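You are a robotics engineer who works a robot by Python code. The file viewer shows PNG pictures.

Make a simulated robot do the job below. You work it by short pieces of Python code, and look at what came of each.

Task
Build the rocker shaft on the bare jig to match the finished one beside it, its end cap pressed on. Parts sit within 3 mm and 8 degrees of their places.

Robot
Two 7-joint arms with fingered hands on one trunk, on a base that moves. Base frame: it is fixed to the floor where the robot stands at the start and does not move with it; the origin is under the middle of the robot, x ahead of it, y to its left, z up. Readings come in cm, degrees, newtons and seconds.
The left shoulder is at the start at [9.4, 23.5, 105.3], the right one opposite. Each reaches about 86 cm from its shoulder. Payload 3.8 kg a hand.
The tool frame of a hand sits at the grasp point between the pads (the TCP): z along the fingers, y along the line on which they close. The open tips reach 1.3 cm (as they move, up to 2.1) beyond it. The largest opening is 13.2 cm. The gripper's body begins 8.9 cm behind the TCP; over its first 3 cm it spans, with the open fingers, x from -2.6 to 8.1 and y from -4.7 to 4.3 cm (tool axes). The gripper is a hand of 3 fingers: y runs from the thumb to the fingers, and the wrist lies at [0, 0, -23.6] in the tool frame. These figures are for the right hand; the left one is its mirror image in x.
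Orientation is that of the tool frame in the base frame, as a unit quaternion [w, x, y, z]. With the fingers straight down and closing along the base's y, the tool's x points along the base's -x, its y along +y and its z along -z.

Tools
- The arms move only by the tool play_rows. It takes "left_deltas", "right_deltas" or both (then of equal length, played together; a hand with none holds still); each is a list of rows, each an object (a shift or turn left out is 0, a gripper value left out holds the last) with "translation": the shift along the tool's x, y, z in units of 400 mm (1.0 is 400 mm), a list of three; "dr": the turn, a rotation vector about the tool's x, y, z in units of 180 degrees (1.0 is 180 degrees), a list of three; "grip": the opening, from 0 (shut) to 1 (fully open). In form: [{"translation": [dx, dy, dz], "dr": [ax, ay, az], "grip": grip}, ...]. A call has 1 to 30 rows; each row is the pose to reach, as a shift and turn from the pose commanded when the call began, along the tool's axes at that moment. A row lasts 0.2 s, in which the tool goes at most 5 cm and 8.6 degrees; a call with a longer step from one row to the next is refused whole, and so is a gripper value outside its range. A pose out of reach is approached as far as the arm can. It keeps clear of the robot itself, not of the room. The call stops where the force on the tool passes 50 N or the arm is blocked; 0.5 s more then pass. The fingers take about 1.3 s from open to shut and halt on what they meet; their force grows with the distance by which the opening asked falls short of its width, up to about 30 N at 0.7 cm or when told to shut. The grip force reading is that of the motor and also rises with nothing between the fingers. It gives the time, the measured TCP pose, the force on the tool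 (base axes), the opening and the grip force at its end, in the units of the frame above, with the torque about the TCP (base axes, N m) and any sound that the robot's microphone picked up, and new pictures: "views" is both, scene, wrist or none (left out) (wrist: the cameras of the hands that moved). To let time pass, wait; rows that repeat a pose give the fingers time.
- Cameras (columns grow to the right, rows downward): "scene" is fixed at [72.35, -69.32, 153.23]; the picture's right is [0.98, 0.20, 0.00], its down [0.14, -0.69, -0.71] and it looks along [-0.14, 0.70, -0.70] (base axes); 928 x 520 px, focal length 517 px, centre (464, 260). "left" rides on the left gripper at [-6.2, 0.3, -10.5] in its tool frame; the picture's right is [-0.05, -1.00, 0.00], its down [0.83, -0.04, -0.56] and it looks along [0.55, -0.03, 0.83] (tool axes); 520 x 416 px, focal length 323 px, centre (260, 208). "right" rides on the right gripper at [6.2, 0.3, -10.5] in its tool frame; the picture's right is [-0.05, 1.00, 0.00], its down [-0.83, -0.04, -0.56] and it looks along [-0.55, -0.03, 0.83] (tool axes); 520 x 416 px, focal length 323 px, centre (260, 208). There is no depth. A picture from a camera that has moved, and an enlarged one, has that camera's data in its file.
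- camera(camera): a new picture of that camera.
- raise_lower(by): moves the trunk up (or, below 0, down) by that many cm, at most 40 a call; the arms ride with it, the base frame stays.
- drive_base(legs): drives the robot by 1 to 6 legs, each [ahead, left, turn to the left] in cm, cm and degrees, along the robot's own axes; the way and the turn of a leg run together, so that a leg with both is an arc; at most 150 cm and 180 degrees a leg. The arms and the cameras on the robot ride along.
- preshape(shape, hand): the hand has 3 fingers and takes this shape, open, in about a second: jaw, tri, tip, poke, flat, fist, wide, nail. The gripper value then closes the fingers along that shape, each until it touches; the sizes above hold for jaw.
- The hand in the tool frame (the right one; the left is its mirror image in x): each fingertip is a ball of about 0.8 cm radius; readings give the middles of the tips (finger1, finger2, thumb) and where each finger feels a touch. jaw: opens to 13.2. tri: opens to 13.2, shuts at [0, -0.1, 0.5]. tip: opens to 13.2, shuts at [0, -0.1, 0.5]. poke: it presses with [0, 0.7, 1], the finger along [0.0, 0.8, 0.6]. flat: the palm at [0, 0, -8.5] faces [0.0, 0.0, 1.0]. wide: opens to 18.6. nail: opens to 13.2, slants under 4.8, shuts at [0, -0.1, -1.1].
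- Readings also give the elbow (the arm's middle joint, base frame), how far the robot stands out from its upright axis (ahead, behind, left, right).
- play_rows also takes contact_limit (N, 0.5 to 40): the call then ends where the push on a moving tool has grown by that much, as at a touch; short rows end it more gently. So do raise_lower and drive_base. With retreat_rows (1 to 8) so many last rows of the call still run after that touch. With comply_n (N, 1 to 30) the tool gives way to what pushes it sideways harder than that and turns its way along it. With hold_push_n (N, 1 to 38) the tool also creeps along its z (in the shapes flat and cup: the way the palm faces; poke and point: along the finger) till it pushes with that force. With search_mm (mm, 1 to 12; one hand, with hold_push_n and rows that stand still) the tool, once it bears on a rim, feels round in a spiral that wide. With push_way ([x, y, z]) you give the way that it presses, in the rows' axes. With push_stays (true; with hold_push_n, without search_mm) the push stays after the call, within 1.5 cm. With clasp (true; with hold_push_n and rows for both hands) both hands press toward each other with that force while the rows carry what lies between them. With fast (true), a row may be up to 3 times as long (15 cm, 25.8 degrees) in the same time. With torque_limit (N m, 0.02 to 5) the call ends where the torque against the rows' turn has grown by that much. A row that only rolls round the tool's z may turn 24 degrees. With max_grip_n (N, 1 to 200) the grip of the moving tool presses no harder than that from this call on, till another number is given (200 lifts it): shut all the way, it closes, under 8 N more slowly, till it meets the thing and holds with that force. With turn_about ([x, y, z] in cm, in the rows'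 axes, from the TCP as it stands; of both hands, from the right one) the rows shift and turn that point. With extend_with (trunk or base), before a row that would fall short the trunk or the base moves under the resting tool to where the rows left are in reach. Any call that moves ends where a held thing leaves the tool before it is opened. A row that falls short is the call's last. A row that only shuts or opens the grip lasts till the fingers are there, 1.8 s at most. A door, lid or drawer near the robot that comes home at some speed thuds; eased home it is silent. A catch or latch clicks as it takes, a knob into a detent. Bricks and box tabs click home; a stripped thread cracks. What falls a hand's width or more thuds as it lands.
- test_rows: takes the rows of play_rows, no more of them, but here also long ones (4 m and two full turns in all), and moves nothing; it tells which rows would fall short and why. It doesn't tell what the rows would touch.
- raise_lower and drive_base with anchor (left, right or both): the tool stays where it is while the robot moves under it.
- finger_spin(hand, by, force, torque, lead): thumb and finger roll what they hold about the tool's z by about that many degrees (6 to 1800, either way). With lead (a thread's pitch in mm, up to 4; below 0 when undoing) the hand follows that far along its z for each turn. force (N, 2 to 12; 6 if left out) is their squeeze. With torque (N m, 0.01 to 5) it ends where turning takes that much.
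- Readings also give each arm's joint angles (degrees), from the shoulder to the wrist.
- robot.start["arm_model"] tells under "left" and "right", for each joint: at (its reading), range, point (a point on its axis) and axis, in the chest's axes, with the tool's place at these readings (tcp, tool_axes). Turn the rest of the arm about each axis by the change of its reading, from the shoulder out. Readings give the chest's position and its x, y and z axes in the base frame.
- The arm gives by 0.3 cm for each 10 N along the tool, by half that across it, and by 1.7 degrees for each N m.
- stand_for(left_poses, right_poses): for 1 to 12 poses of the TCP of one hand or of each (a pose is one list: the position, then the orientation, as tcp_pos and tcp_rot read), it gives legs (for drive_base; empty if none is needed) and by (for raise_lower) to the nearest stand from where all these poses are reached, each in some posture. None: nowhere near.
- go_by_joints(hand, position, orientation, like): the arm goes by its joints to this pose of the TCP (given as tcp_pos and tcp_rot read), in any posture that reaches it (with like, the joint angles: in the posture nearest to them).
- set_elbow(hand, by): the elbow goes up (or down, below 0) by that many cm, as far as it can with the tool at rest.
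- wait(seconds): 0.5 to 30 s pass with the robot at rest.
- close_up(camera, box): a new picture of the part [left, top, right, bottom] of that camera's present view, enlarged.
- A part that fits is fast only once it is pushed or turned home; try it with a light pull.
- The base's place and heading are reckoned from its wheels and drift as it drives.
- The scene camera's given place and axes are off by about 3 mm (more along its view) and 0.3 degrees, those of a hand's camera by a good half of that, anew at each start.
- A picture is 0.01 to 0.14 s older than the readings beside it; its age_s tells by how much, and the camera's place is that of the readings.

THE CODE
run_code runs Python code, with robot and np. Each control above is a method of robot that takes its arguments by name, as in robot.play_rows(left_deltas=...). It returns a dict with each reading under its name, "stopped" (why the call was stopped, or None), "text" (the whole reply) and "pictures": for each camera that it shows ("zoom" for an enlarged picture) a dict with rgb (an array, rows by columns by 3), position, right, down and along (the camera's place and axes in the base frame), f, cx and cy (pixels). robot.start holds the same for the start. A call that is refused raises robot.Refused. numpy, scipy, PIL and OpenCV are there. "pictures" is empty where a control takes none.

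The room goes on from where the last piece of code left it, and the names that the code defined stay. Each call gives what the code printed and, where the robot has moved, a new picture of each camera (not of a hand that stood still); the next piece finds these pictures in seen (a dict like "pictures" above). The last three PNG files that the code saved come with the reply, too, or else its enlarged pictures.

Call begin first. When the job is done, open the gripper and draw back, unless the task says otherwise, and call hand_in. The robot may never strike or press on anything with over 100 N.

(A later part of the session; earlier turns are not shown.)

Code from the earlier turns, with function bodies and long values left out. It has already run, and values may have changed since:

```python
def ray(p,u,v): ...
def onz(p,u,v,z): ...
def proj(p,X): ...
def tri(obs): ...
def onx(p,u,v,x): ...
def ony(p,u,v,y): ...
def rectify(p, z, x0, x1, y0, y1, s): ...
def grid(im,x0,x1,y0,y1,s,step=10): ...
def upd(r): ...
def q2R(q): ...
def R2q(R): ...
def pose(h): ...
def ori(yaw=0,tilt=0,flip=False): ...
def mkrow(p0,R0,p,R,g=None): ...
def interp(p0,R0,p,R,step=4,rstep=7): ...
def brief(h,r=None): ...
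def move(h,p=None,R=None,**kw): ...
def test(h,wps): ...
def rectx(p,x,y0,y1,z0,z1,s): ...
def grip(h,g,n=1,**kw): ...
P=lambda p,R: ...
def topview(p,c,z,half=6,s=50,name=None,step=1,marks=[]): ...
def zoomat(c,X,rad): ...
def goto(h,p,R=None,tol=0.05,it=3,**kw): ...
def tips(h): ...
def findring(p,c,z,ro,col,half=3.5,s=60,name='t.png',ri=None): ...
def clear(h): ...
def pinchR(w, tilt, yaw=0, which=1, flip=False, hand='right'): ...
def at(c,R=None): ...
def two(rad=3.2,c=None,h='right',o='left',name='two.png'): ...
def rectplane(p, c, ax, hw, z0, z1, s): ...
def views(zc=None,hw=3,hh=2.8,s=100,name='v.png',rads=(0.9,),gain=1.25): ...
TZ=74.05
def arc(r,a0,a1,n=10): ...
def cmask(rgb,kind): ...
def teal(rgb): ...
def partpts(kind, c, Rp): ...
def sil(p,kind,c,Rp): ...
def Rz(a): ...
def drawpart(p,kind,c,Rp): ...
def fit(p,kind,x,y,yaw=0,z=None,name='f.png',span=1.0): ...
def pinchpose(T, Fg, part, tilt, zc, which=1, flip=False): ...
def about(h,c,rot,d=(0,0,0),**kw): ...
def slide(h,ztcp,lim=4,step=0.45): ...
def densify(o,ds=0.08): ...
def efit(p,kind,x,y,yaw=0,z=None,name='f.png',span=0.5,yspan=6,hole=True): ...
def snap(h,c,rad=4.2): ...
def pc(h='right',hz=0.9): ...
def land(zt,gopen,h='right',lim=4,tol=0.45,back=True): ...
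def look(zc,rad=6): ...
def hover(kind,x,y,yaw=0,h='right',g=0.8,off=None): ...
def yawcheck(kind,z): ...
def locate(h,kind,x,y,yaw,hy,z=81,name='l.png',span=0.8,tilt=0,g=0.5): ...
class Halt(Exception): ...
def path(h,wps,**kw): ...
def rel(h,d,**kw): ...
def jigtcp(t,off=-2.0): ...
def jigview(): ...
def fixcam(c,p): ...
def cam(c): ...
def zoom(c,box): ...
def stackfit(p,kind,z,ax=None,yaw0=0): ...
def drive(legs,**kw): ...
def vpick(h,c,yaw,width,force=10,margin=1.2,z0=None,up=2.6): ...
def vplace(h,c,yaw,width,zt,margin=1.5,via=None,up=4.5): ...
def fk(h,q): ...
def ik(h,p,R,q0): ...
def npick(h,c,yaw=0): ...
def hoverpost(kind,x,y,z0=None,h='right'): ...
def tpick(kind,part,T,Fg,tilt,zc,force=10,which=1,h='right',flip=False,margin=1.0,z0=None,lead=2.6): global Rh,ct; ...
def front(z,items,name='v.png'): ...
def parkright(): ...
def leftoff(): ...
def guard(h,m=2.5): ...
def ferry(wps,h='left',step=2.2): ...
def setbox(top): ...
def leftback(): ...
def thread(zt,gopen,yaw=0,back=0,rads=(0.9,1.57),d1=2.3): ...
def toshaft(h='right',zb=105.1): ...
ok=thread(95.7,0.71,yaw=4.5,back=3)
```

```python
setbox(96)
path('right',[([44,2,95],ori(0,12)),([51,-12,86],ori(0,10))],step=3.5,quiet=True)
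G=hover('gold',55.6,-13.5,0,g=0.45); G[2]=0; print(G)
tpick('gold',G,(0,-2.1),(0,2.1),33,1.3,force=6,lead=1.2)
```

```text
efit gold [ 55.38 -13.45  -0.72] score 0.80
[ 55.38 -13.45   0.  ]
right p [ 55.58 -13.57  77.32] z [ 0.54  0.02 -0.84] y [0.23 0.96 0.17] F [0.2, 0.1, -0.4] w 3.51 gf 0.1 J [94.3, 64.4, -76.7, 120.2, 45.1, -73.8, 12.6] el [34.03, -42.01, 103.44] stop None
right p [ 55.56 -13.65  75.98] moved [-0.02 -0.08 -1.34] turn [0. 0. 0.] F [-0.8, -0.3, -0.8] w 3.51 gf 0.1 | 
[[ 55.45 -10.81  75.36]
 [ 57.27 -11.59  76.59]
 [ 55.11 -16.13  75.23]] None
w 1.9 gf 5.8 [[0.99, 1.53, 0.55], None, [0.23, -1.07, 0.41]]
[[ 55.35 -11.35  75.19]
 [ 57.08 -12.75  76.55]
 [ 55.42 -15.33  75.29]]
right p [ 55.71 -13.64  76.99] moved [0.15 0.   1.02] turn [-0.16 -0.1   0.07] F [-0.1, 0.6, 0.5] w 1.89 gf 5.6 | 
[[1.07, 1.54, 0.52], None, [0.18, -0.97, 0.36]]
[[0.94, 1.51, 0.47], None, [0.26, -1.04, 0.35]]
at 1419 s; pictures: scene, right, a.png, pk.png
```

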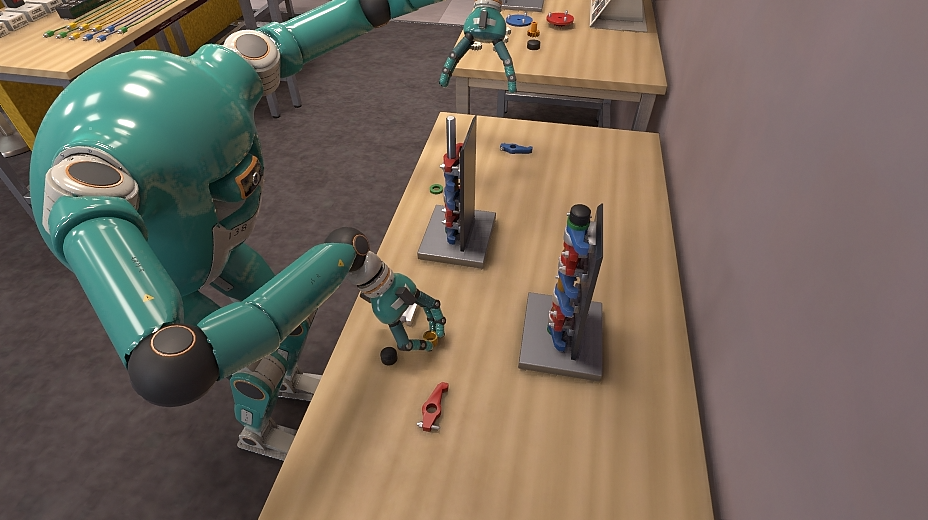

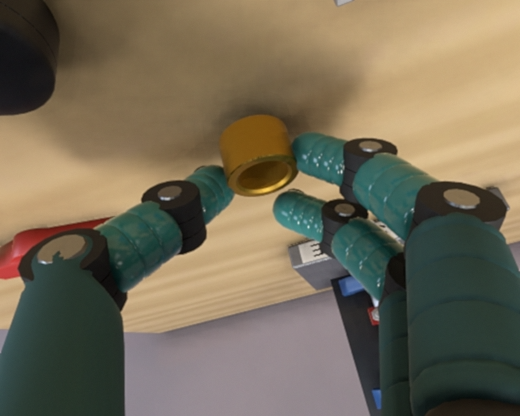

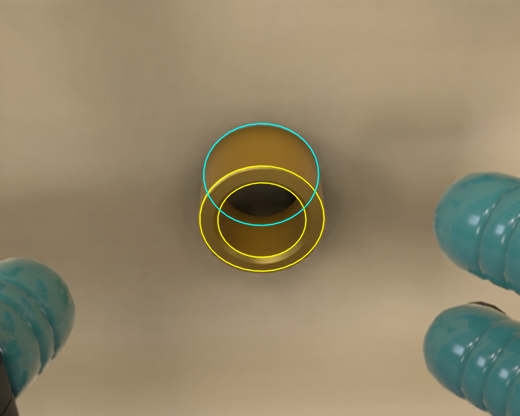

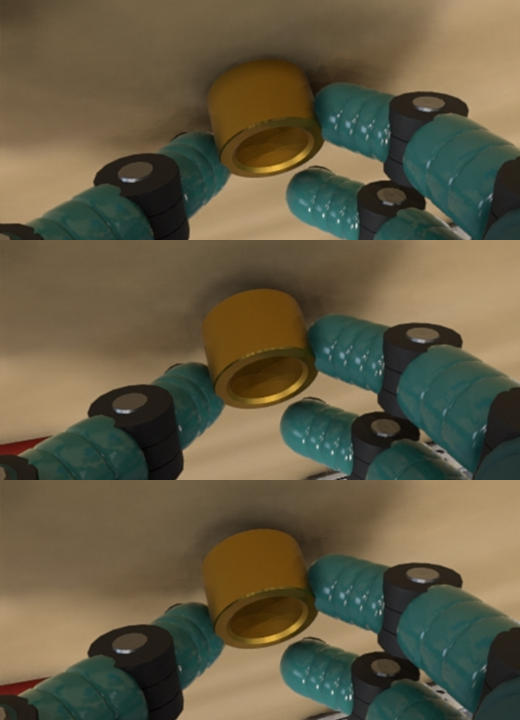

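```python
toshaft()
ps=views(zc=105,hw=3.6,hh=3,s=85,rads=(0.9,1.3)); print(pc(hz=0))
```

```text
right p [ 53.14  16.06 106.95] z [ 0.55  0.02 -0.84] y [0.22 0.96 0.17] F [0.4, 0.0, -1.3] w 1.92 gf 6.3 J [140.0, 21.5, -68.9, 77.7, 76.7, -97.3, 10.4] el [37.52, -13.86, 120.24] stop None
[[0.98, 1.39, 0.43], None, [0.22, -1.06, 0.4]]
[ 52.97  16.35 105.03]
at 1430 s; pictures: scene, right, v.png
```

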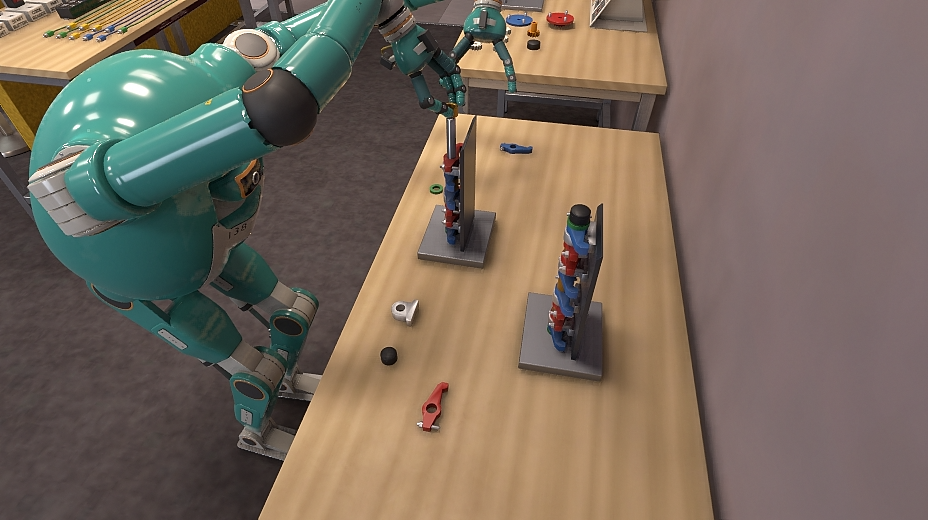

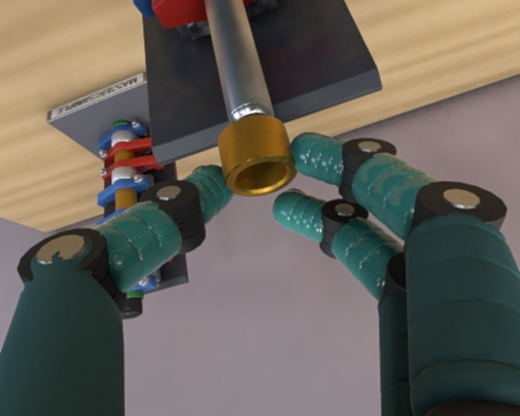

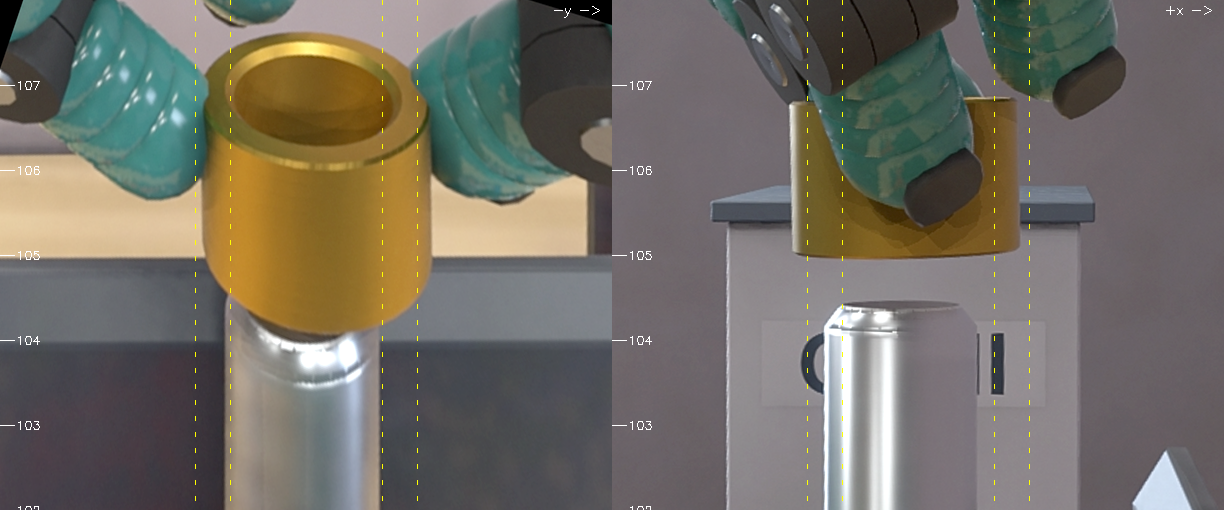

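```python
rel('right',[-0.05,0.16,-0.1],step=0.1)
ps=views(zc=105,hw=3.6,hh=3,s=85,rads=(0.9,1.3)); print(pc(hz=0))
```

```text
right p [ 53.18  16.12 106.77] moved [ 0.04  0.06 -0.18] turn [ 0.11 -0.01  0.03] F [-0.4, -0.2, -0.4] w 1.92 gf 6.1 | 
[ 53.01  16.41 104.85]
at 1431 s; pictures: scene, v.png
```

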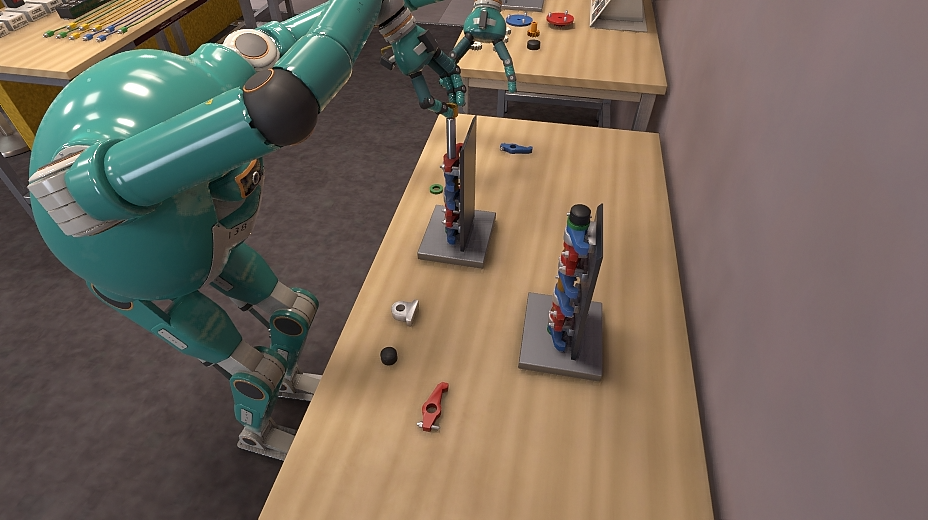

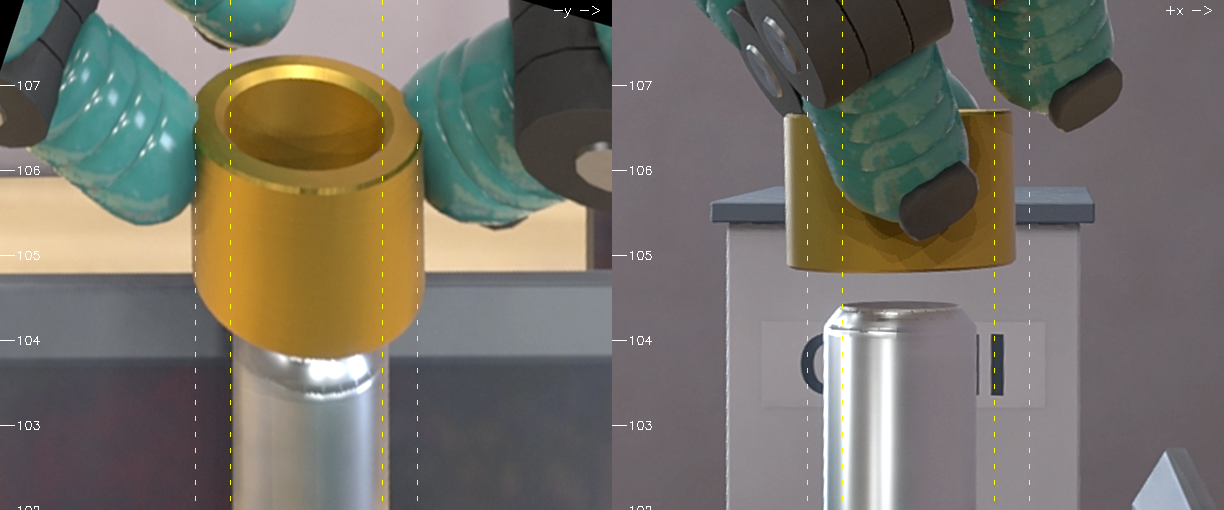

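```python
ok=thread(95.8+2.0,0.29,rads=(0.9,1.3)); print(ok)
if ok: front(96,[('gold',96.0),('red',94.6)])
else: look(pc()[2])
```

```text
right p [ 53.15  16.16 104.66] moved [-0.03  0.04 -2.11] turn [0. 0. 0.] F [-0.2, -0.2, -0.4] w 1.88 gf 6.2 | 
right p [ 53.2   16.04 100.54] moved [ 0.05 -0.12 -4.12] turn [0. 0. 0.] F [-0.3, 0.0, -1.0] w 1.89 gf 5.8 | 
[[1.02, 1.48, 0.51], None, [0.19, -1.1, 0.38]]
right p [53.22 16.12 98.88] moved [ 0.02  0.08 -1.66] turn [-0.21  0.38  0.08] F [1.3, -0.9, -0.3] w 1.89 gf 6.2 | 
right p [53.1  16.01 97.71] moved [-0.12 -0.11 -1.17] turn [0. 0. 0.] F [-0.4, 0.1, 0.8] w 1.85 gf 5.9 | stopped in row 13 (right hand): the force on the tool changed by as mu
[[52.87 18.22 97.05]
 [54.56 16.86 98.19]
 [52.87 14.35 97.05]] [[1.0, 1.4, 0.51], None, [0.21, -1.11, 0.45]]
[None, None, [0.48, -3.21, 1.37]]
right p [51.66 16.12 99.38] moved [-1.45  0.1   1.67] turn [ 0.11 -0.05  0.02] F [-0.2, 0.3, -0.5] w 3.87 gf 0.1 | 
right p [ 45.72  16.03 103.18] moved [-5.94 -0.09  3.8 ] turn [-0.11  0.05 -0.02] F [-0.4, 0.0, 0.5] w 3.87 gf 0.0 | 
True
gold bottom [53.13 16.23 95.77] yaw 3.4
red bottom [53.13 16.25 94.39] yaw 1.2
at 1450 s; pictures: scene, right, v0.png, v.png
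```

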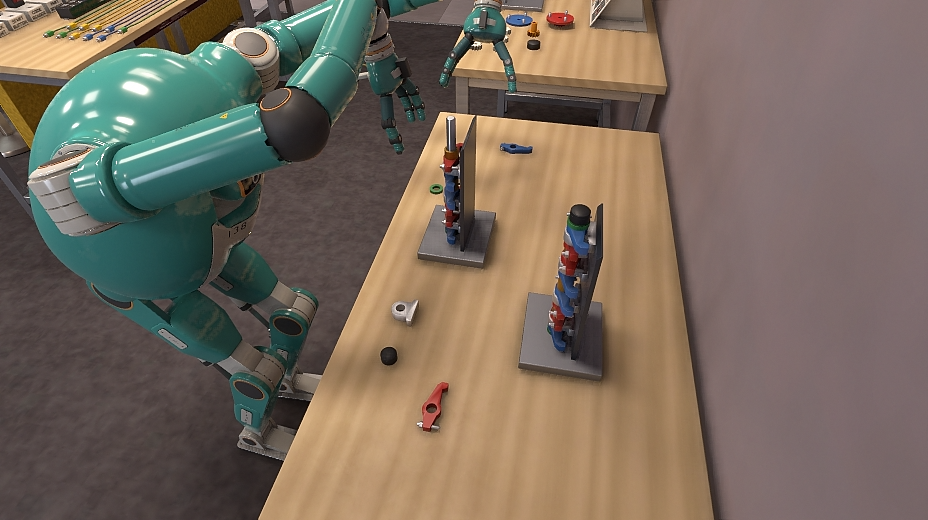

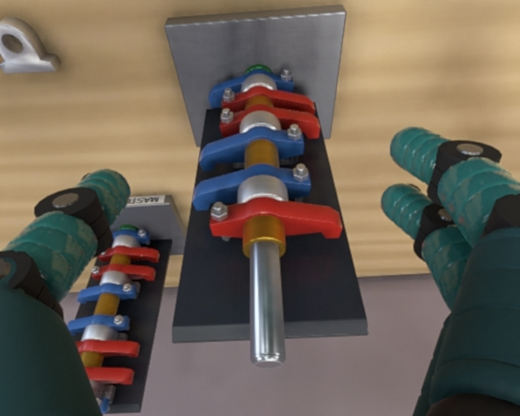

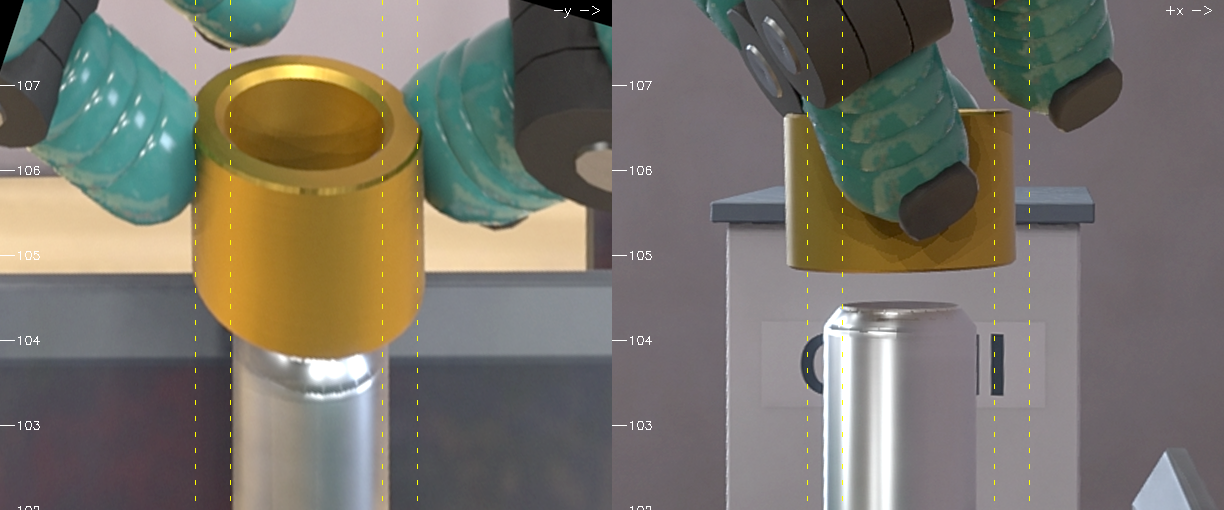

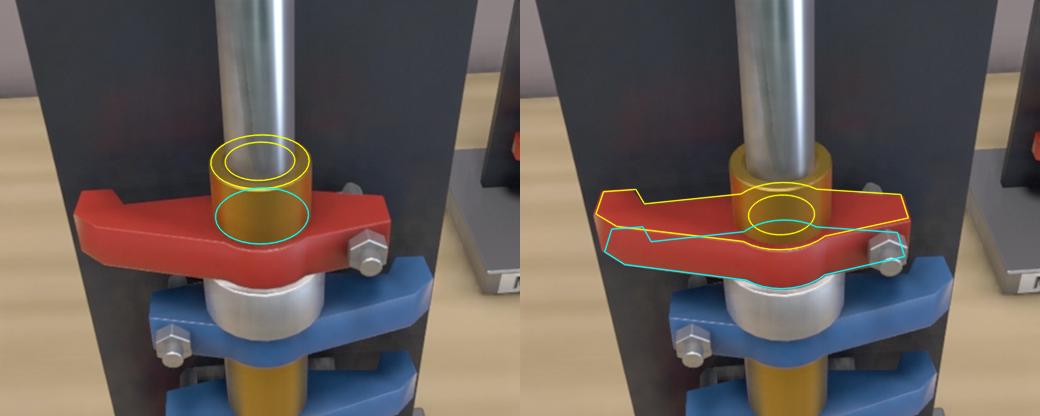

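```python
setbox(97.7)
path('right',[([44,2,96],ori(0,12)),([50,-16,88],ori(30,5)),([56,-25,84],ori(75,0))],step=3.5,quiet=True,grip=0.5)
R3=locate('right','red',59,-26.7,0,90); print(R3); brief('right')
```

```text
clear {'master': (16.7, 'fore'), 'shaft': (38.7, 'fore'), 'plate': (33.1, 'fore'), 'stack': (34.6, 'hand')}
fit red [ 59.31 -26.44   0.34] cover 0.94
efit red [ 59.3  -26.42   0.31] score 0.95
[ 59.3  -26.42   0.31]
right p [ 59.25 -28.01  81.01] z [ 0.  0. -1.] y [-1.    0.01 -0.  ] F [-0.3, 0.6, 0.5] w 6.59 gf 0.2 J [96.8, 68.1, -66.5, 81.9, 89.3, -86.9, -143.9] el [33.32, -42.83, 106.06] stop None
at 1455 s; pictures: scene, right, l.png
```

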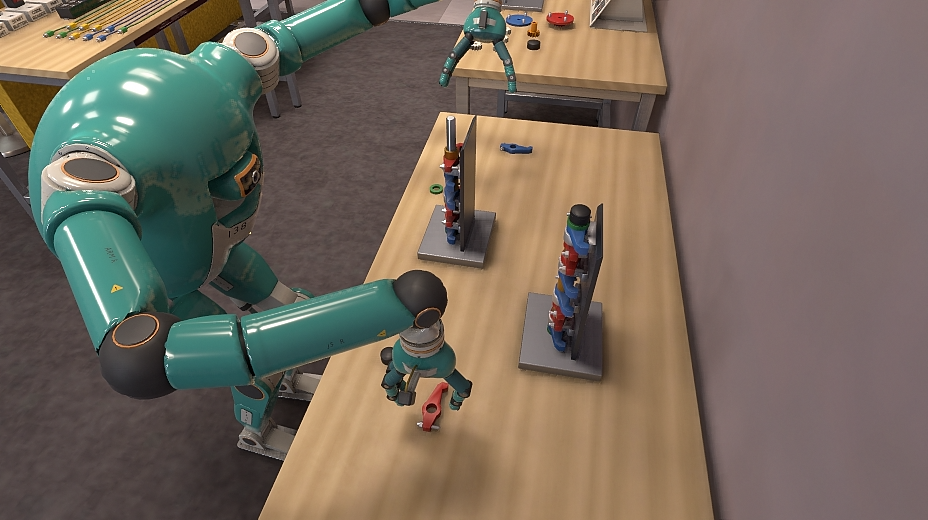

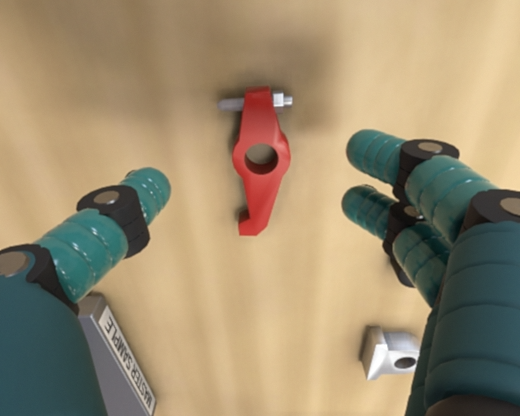

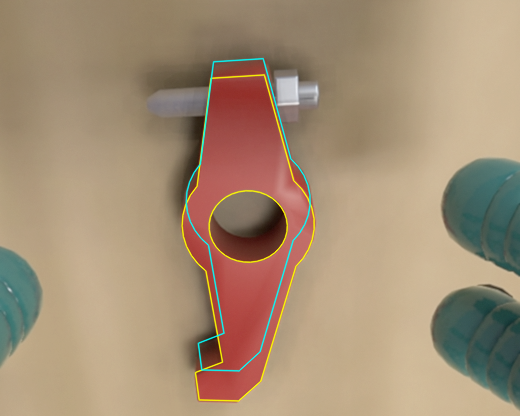

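```python
pz=vpick('right',R3[:2],90+R3[2],3.0,force=10)
move('right',[50,-11,81.5],ori(90,0),step=2.2,quiet=True)
vplace('right',[48.2,-7.35],90,3.0,pz[2]+1.8,margin=1.2)
path('right',[([47,-8,84],ori(45,5))],quiet=True)
Rd=hoverpost('red',48,-7.4); print(Rd); brief('right')
```

```text
right p [ 59.16 -26.23  76.61] z [-0. -0. -1.] y [-1.   -0.01  0.  ] F [-0.7, 0.6, 0.0] w 4.21 gf 0.1 J [93.7, 64.0, -67.5, 80.1, 86.4, -83.5, -143.0] el [34.08, -42.02, 103.94] stop None
right p [ 59.32 -26.43  75.46] moved [ 0.16 -0.2  -1.15] turn [0. 0. 0.] F [-0.5, -0.7, 0.5] w 4.26 gf 0.0 | stopped in row 13 (right hand): the force on the tool changed by as mu
w 2.51 gf 7.2 [[1.04, 1.62, 0.71], [-0.85, 1.31, 0.57], [0.18, -1.38, 0.41]]
lifted w 2.34 [[0.93, 1.49, 0.61], [-0.94, 1.23, 0.61], [0.24, -1.46, 0.4]]
right p [48.28 -7.21 78.2 ] z [ 0. -0. -1.] y [-1.   -0.01 -0.  ] F [0.5, 0.6, -1.2] w 2.33 gf 10.1 J [99.0, 51.1, -69.7, 105.2, 82.2, -88.5, -104.7] el [38.01, -35.38, 103.27] stop None
right p [48.29 -7.23 77.28] moved [ 0.01 -0.02 -0.92] turn [0.16 0.   0.  ] F [0.1, 0.1, 0.3] w 2.34 gf 10.2 | stopped in row 11 (right hand): the force on the tool changed by as mu
fit red [48.52 -7.78  1.18] cover 0.92
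efit red [48.5  -7.76  1.13] score 0.95
[48.5  -7.76  1.13]
right p [45.93 -6.43 82.18] z [ 0.18  0.   -0.98] y [-0.  1.  0.] F [-1.0, 0.2, 0.4] w 10.36 gf 0.1 J [98.3, 52.4, -64.2, 119.3, 74.7, -94.1, -3.2] el [37.78, -36.03, 103.11] stop None
at 1480 s; pictures: scene, right, a.png
```

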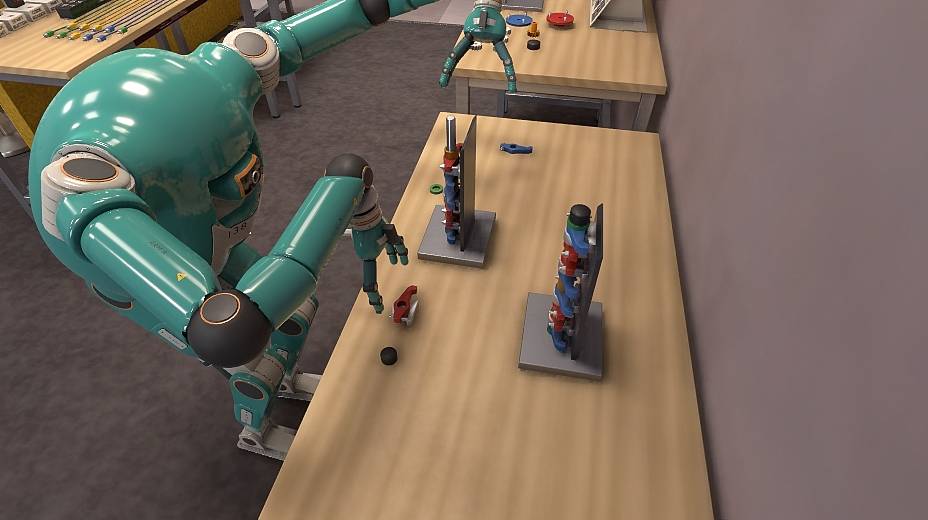

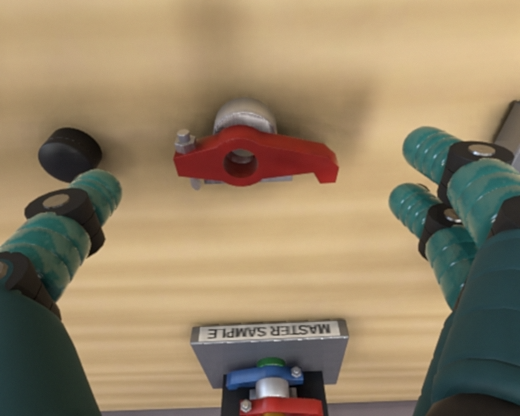

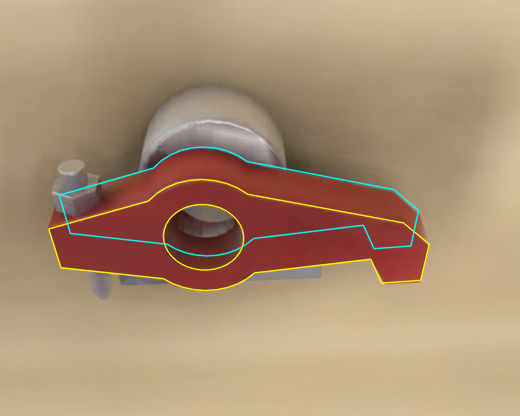

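```python
tpick('red',Rd,(-0.15,-4.3),(0.85,6.05),53,0.62,force=11,lead=2.2,z0=TZ+1.8)
```

```text
right p [48.88 -6.78 78.37] z [ 0.8  -0.05 -0.6 ] y [0.14 0.99 0.1 ] F [-0.1, -1.3, 0.8] w 9.62 gf 0.0 J [91.5, 46.2, -86.5, 132.8, 13.6, -104.2, 26.3] el [37.04, -34.02, 97.33] stop None
right p [48.78 -6.97 77.28] moved [-0.1  -0.19 -1.09] turn [0. 0. 0.] F [-0.1, -0.3, -0.1] w 9.62 gf 0.1 | 
[[ 49.31  -1.3   76.57]
 [ 50.67  -1.69  78.45]
 [ 48.36 -12.74  76.46]] None
w 7.3 gf 10.5 [[1.13, 4.59, 0.49], None, [0.08, -4.18, 0.18]]
[[ 49.2   -1.83  76.61]
 [ 50.19  -3.87  78.33]
 [ 48.43 -11.69  76.59]]
right p [48.93 -6.99 78.23] moved [ 0.14 -0.02  0.96] turn [0. 0. 0.] F [1.0, 0.9, 0.0] w 7.3 gf 10.8 | 
[[1.14, 4.59, 0.48], None, [0.09, -4.24, 0.2]]
[[1.16, 4.65, 0.5], None, [0.1, -4.2, 0.19]]
at 1491 s; pictures: scene, right, pk.png
```

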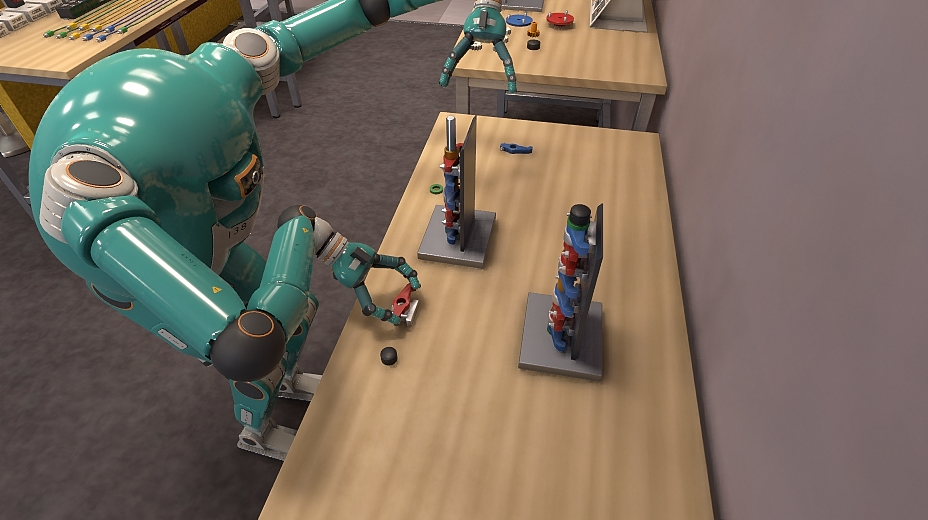

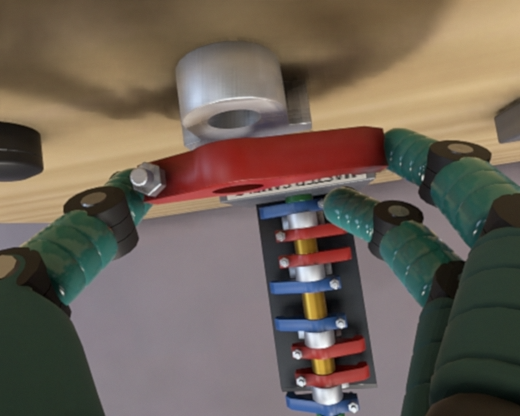

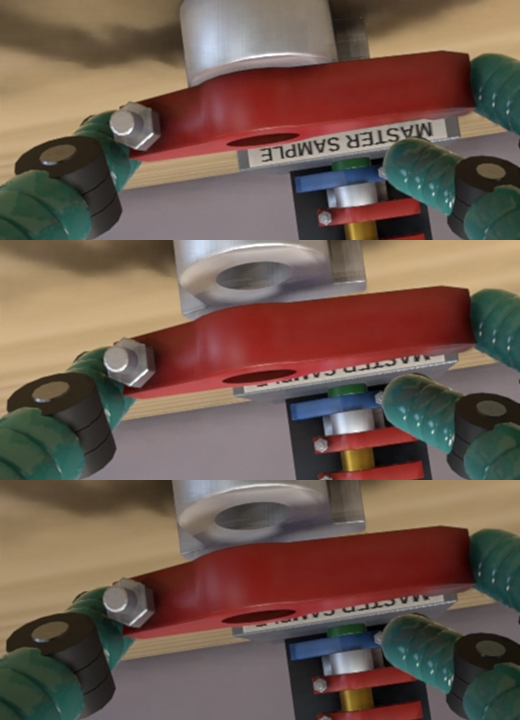

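```python
toshaft()
about('right',pc(),[0,1.0,0],d=[0.0,0.0,-0.1],step=0.1)
ps=views(zc=105,hw=3.6,hh=3,s=85,rads=(0.9,1.57)); print(pc(hz=0))
```

```text
right p [ 53.36  16.93 106.63] z [ 0.79 -0.06 -0.61] y [0.15 0.98 0.09] F [0.3, -0.3, -0.8] w 7.3 gf 10.9 J [142.3, 17.7, -78.0, 86.6, 61.7, -99.4, 17.1] el [36.49, -11.25, 120.71] stop None
[[1.16, 4.44, 0.49], None, [0.15, -4.22, 0.28]]
right p [ 53.39  16.91 106.28] moved [ 0.03 -0.02 -0.35] turn [0.06 0.72 0.03] F [0.0, 0.1, -1.3] w 7.3 gf 11.3 | 
[ 53.06  16.24 104.87]
at 1502 s; pictures: scene, right, v.png
```

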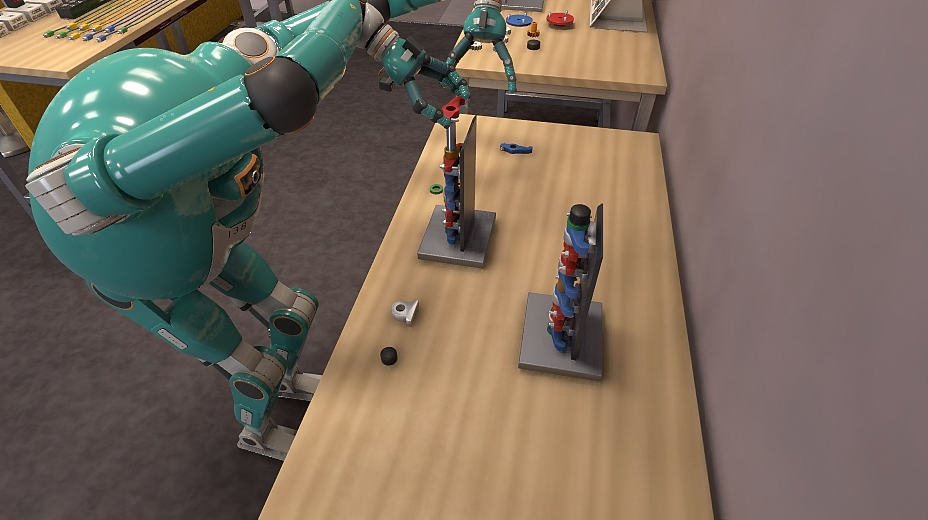

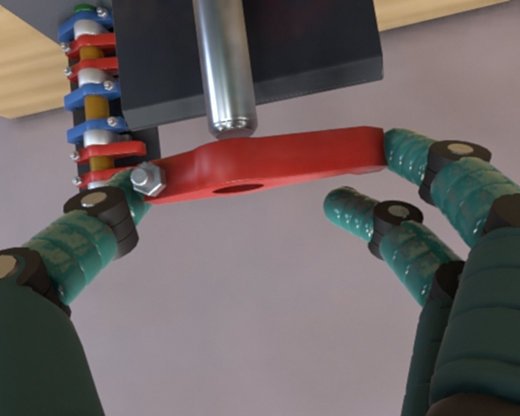

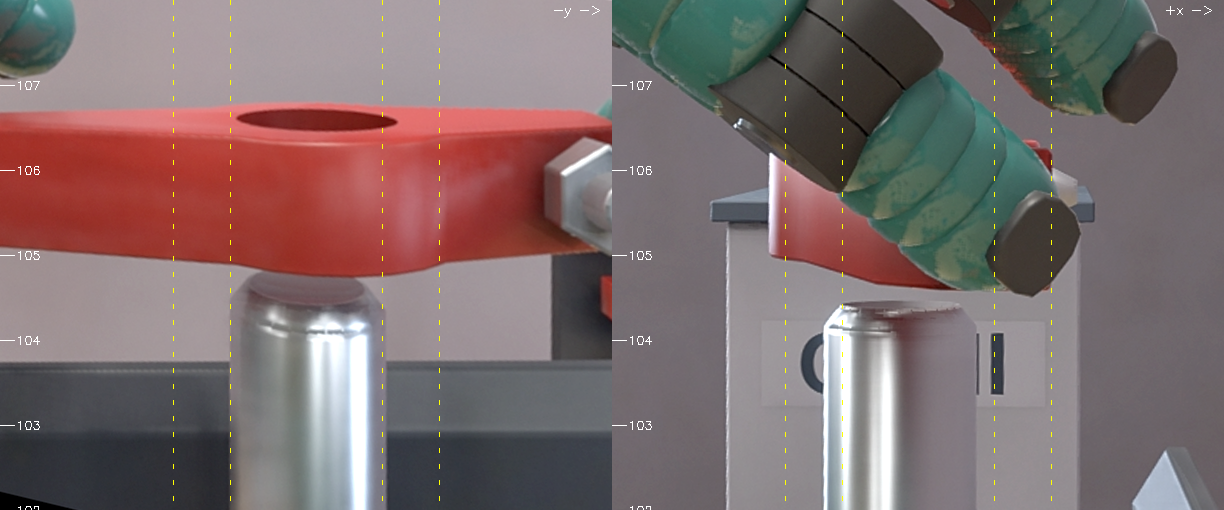

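```python
rel('right',[0.0,0.1,0],step=0.1)
ok=thread(97.6+1.4,0.71,yaw=3.5,back=2.5); print(ok)
if ok: front(98,[('red',97.7),('red',94.5)])
else: look(pc()[2])
```

```text
right p [ 53.37  16.97 106.28] moved [-0.02  0.06  0.  ] turn [-0.06 -0.09 -0.15] F [0.6, -0.6, 0.2] w 7.3 gf 10.7 | 
right p [ 53.35  16.92 104.  ] moved [-0.02 -0.05 -2.28] turn [0. 0. 0.] F [-1.4, -0.4, -0.2] w 7.3 gf 10.8 | 
right p [ 53.33  16.97 104.02] moved [-0.02  0.05  0.02] turn [ 0.08 -0.07  3.75] F [0.1, 0.0, -0.9] w 7.3 gf 11.2 | 
right p [53.37 16.9  99.99] moved [ 0.04 -0.07 -4.03] turn [-0.05  0.01 -0.15] F [-0.2, 0.6, -1.4] w 7.28 gf 11.0 | 
[[1.16, 4.63, 0.52], None, [0.12, -4.14, 0.22]]
right p [53.39 16.88 99.96] moved [ 0.02 -0.02 -0.03] turn [ 0.14  0.16 -2.61] F [0.1, 0.4, -2.2] w 7.28 gf 11.3 | 
right p [53.44 16.92 99.13] moved [ 0.05  0.04 -0.83] turn [-0.1   0.01 -0.05] F [-0.3, 0.4, 2.3] w 7.27 gf 10.8 | stopped in row 12 (right hand): the force on the tool changed by as mu
[[ 53.83  22.2   98.36]
 [ 54.88  19.99 100.19]
 [ 53.19  12.26  98.42]] [[1.06, 4.59, 0.45], None, [0.18, -4.09, 0.18]]
[None, [-1.54, 5.98, 0.91], None]
right p [ 51.82  16.89 100.54] moved [-1.42 -0.08  1.48] turn [-0.    0.01 -0.26] F [0.7, -0.4, 0.5] w 9.32 gf 0.0 | 
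right p [ 45.59  16.93 104.51] moved [-6.23  0.04  3.97] turn [-0.06 -0.1   0.1 ] F [1.3, 0.6, 0.1] w 9.32 gf 0.0 | 
True
red bottom [53.13 16.21 97.72] yaw 1.0
red bottom [53.12 16.19 94.59] yaw 2.3
at 1522 s; pictures: scene, right, v0.png, v.png
```

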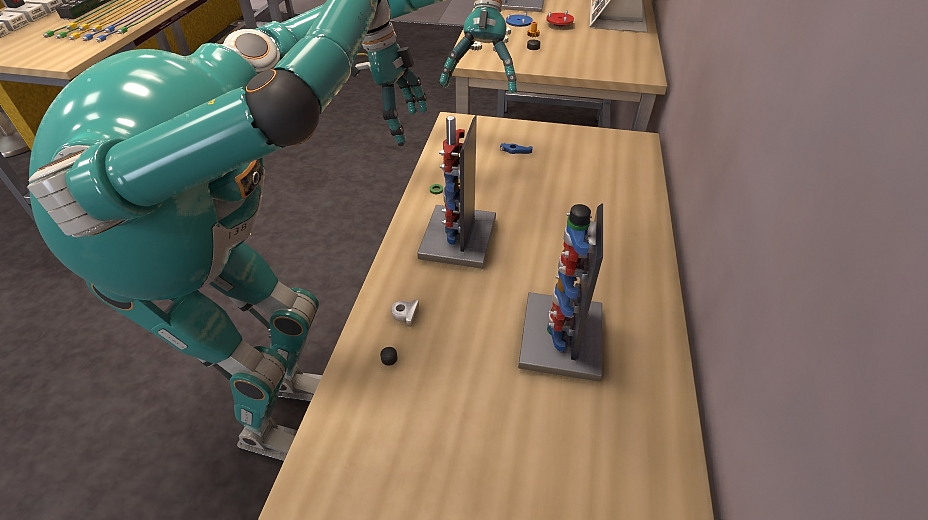

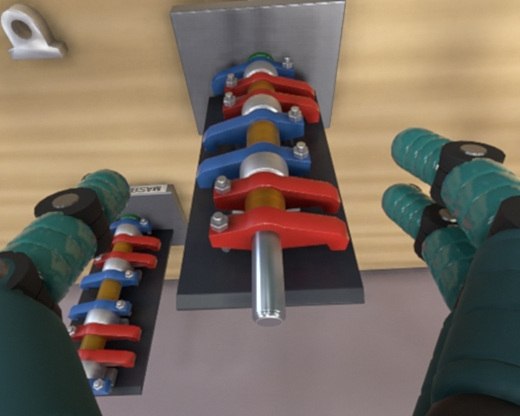

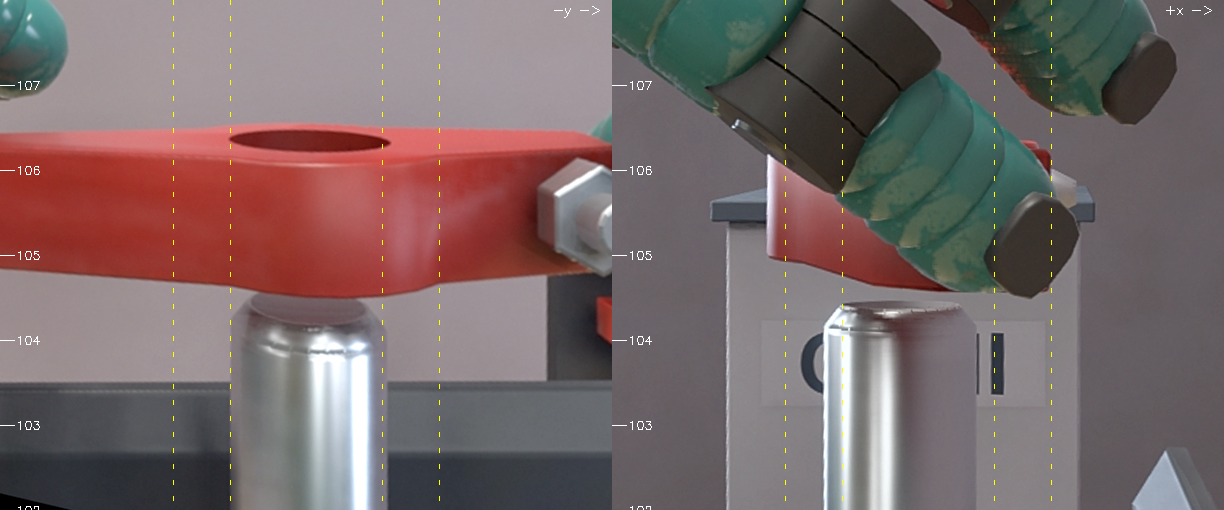

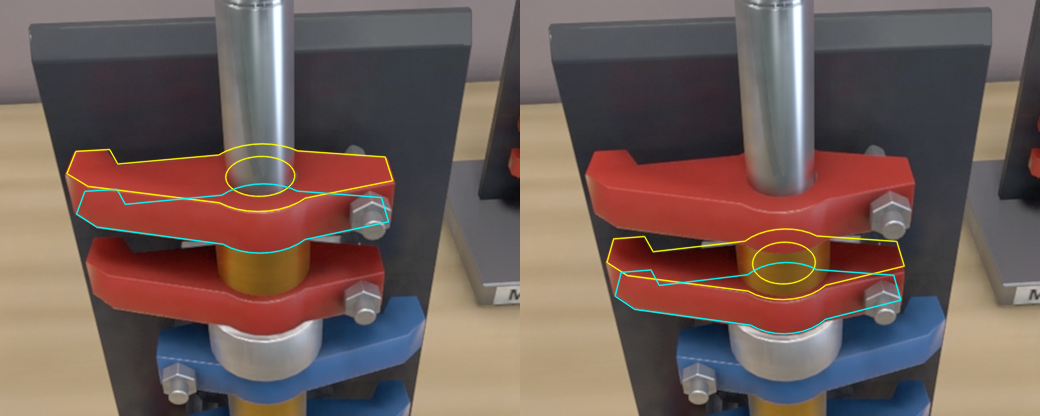

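```python
setbox(99.1)
path('right',[([44,2,98],ori(0,12)),([46,-7,86],ori(0,10))],step=3.5,quiet=True)
Pp=hover('ped',48.0,-7.3,0,g=0.6); print(Pp)
tpick('ped',Pp,(0.42,-2.6),(0.42,2.6),46,1.25,force=9,lead=1.6)
```

```text
efit ped [48.09 -7.38 -0.27] score 0.64
[48.09 -7.38 -0.27]
right p [48.71 -7.44 77.31] z [ 0.72  0.01 -0.69] y [0.16 0.97 0.17] F [-0.7, 0.4, 0.6] w 4.34 gf 0.0 J [95.8, 51.7, -89.8, 133.2, 21.6, -92.9, 33.0] el [37.0, -35.78, 100.58] stop None
right p [48.6  -7.5  76.03] moved [-0.11 -0.06 -1.28] turn [0. 0. 0.] F [-0.7, 0.3, 0.6] w 4.34 gf 0.0 | 
[[ 48.68  -4.34  75.28]
 [ 50.26  -4.86  77.01]
 [ 48.42 -10.44  75.21]] [None, None, [0.58, -3.49, 1.44]]
w 2.92 gf 8.7 [[1.09, 1.94, 0.53], [-0.64, 1.48, 1.32], [0.25, -1.46, 0.39]]
[[48.53 -4.75 75.31]
 [49.98 -6.11 76.85]
 [48.49 -9.68 75.44]]
right p [48.49 -7.48 76.9 ] moved [-0.1   0.    0.85] turn [-0.07  0.06 -0.14] F [0.2, -0.6, -0.5] w 2.83 gf 8.8 | 
[[1.0, 2.08, 0.47], None, [0.22, -1.52, 0.41]]
[[0.92, 2.05, 0.46], None, [0.23, -1.4, 0.36]]
at 1538 s; pictures: scene, right, a.png, pk.png
```

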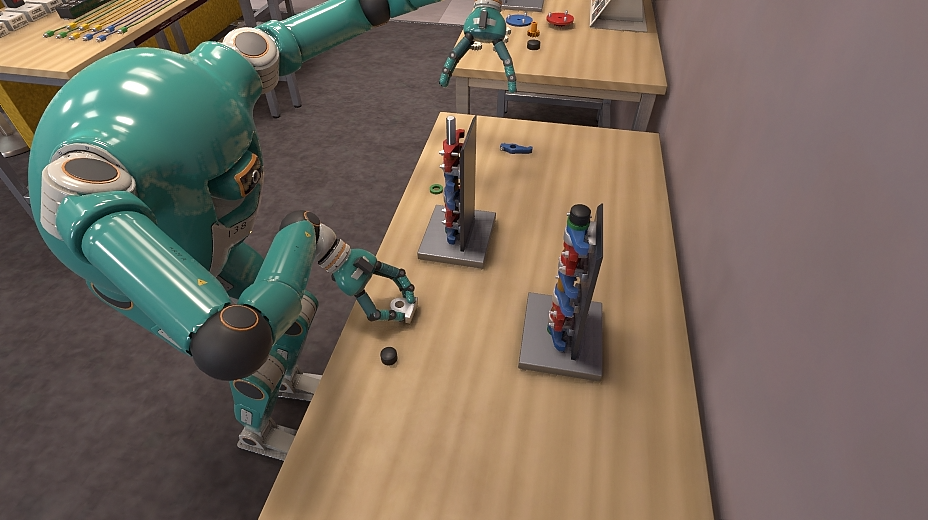

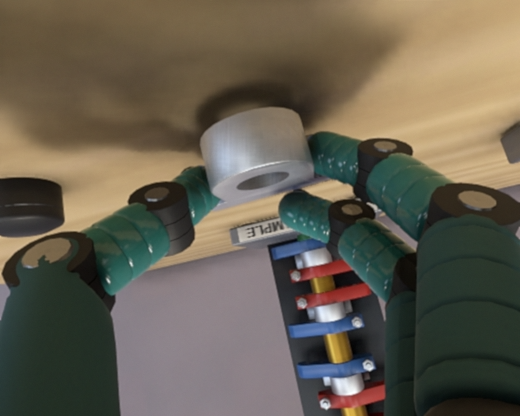

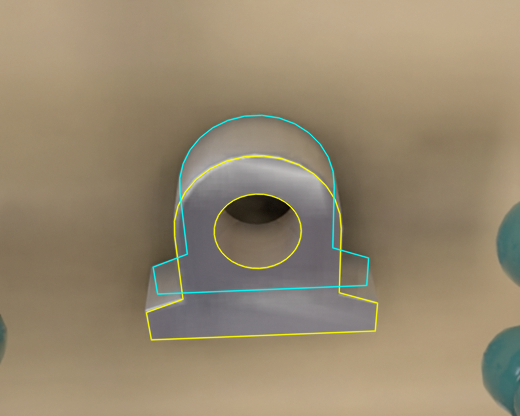

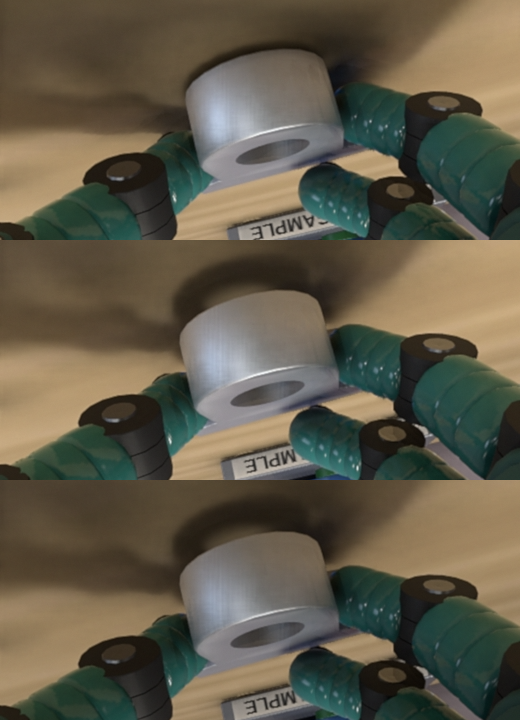

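```python
toshaft()
ps=views(zc=105,hw=3.6,hh=3,s=85,rads=(0.9,1.79)); print(pc(hz=0)); print(tips('right')-pc(hz=0))
```

```text
right p [ 53.71  15.97 107.15] z [ 0.72  0.01 -0.69] y [0.15 0.97 0.17] F [-0.3, -0.3, -0.8] w 2.83 gf 8.7 J [138.0, 21.3, -69.9, 87.1, 63.3, -99.4, 14.7] el [38.4, -13.76, 119.41] stop None
[[0.97, 1.93, 0.5], None, [0.2, -1.58, 0.35]]
[ 53.21  16.24 105.15]
[[ 0.46  2.45  1.18]
 [ 1.78  0.91  2.9 ]
 [ 0.47 -2.5   1.36]]
at 1549 s; pictures: scene, right, v.png
```

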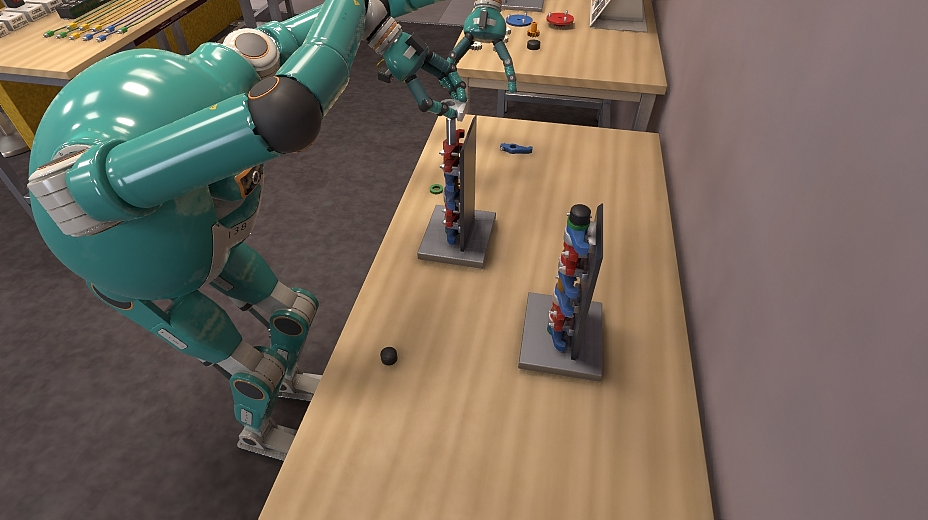

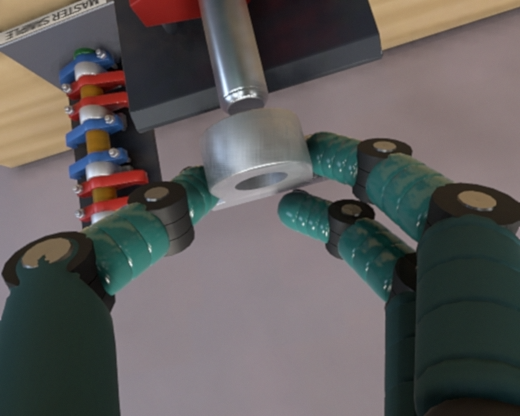

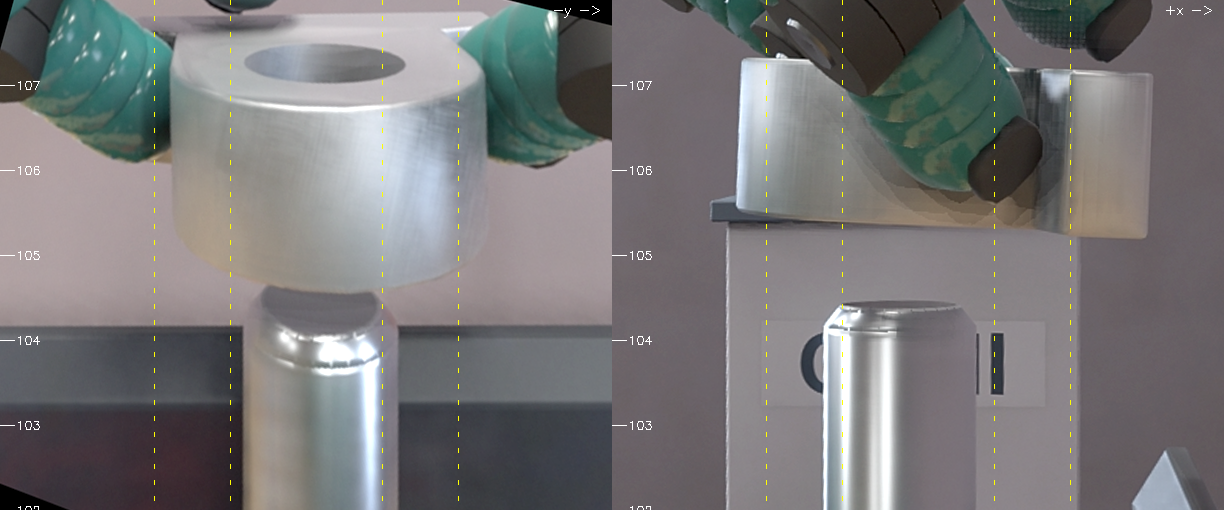

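```python
about('right',pc(),[0,-1.5,0],d=[0.1,0.09,-0.45],step=0.1)
ps=views(zc=105,hw=3.6,hh=3,s=85,rads=(0.9,1.79)); print(pc(hz=0))
```

```text
right p [ 53.54  16.15 106.61] moved [-0.17  0.18 -0.54] turn [-0.2  -1.49  0.08] F [0.0, -1.2, -1.2] w 2.83 gf 8.4 | 
[ 53.09  16.41 104.6 ]
at 1550 s; pictures: scene, right, v.png
```

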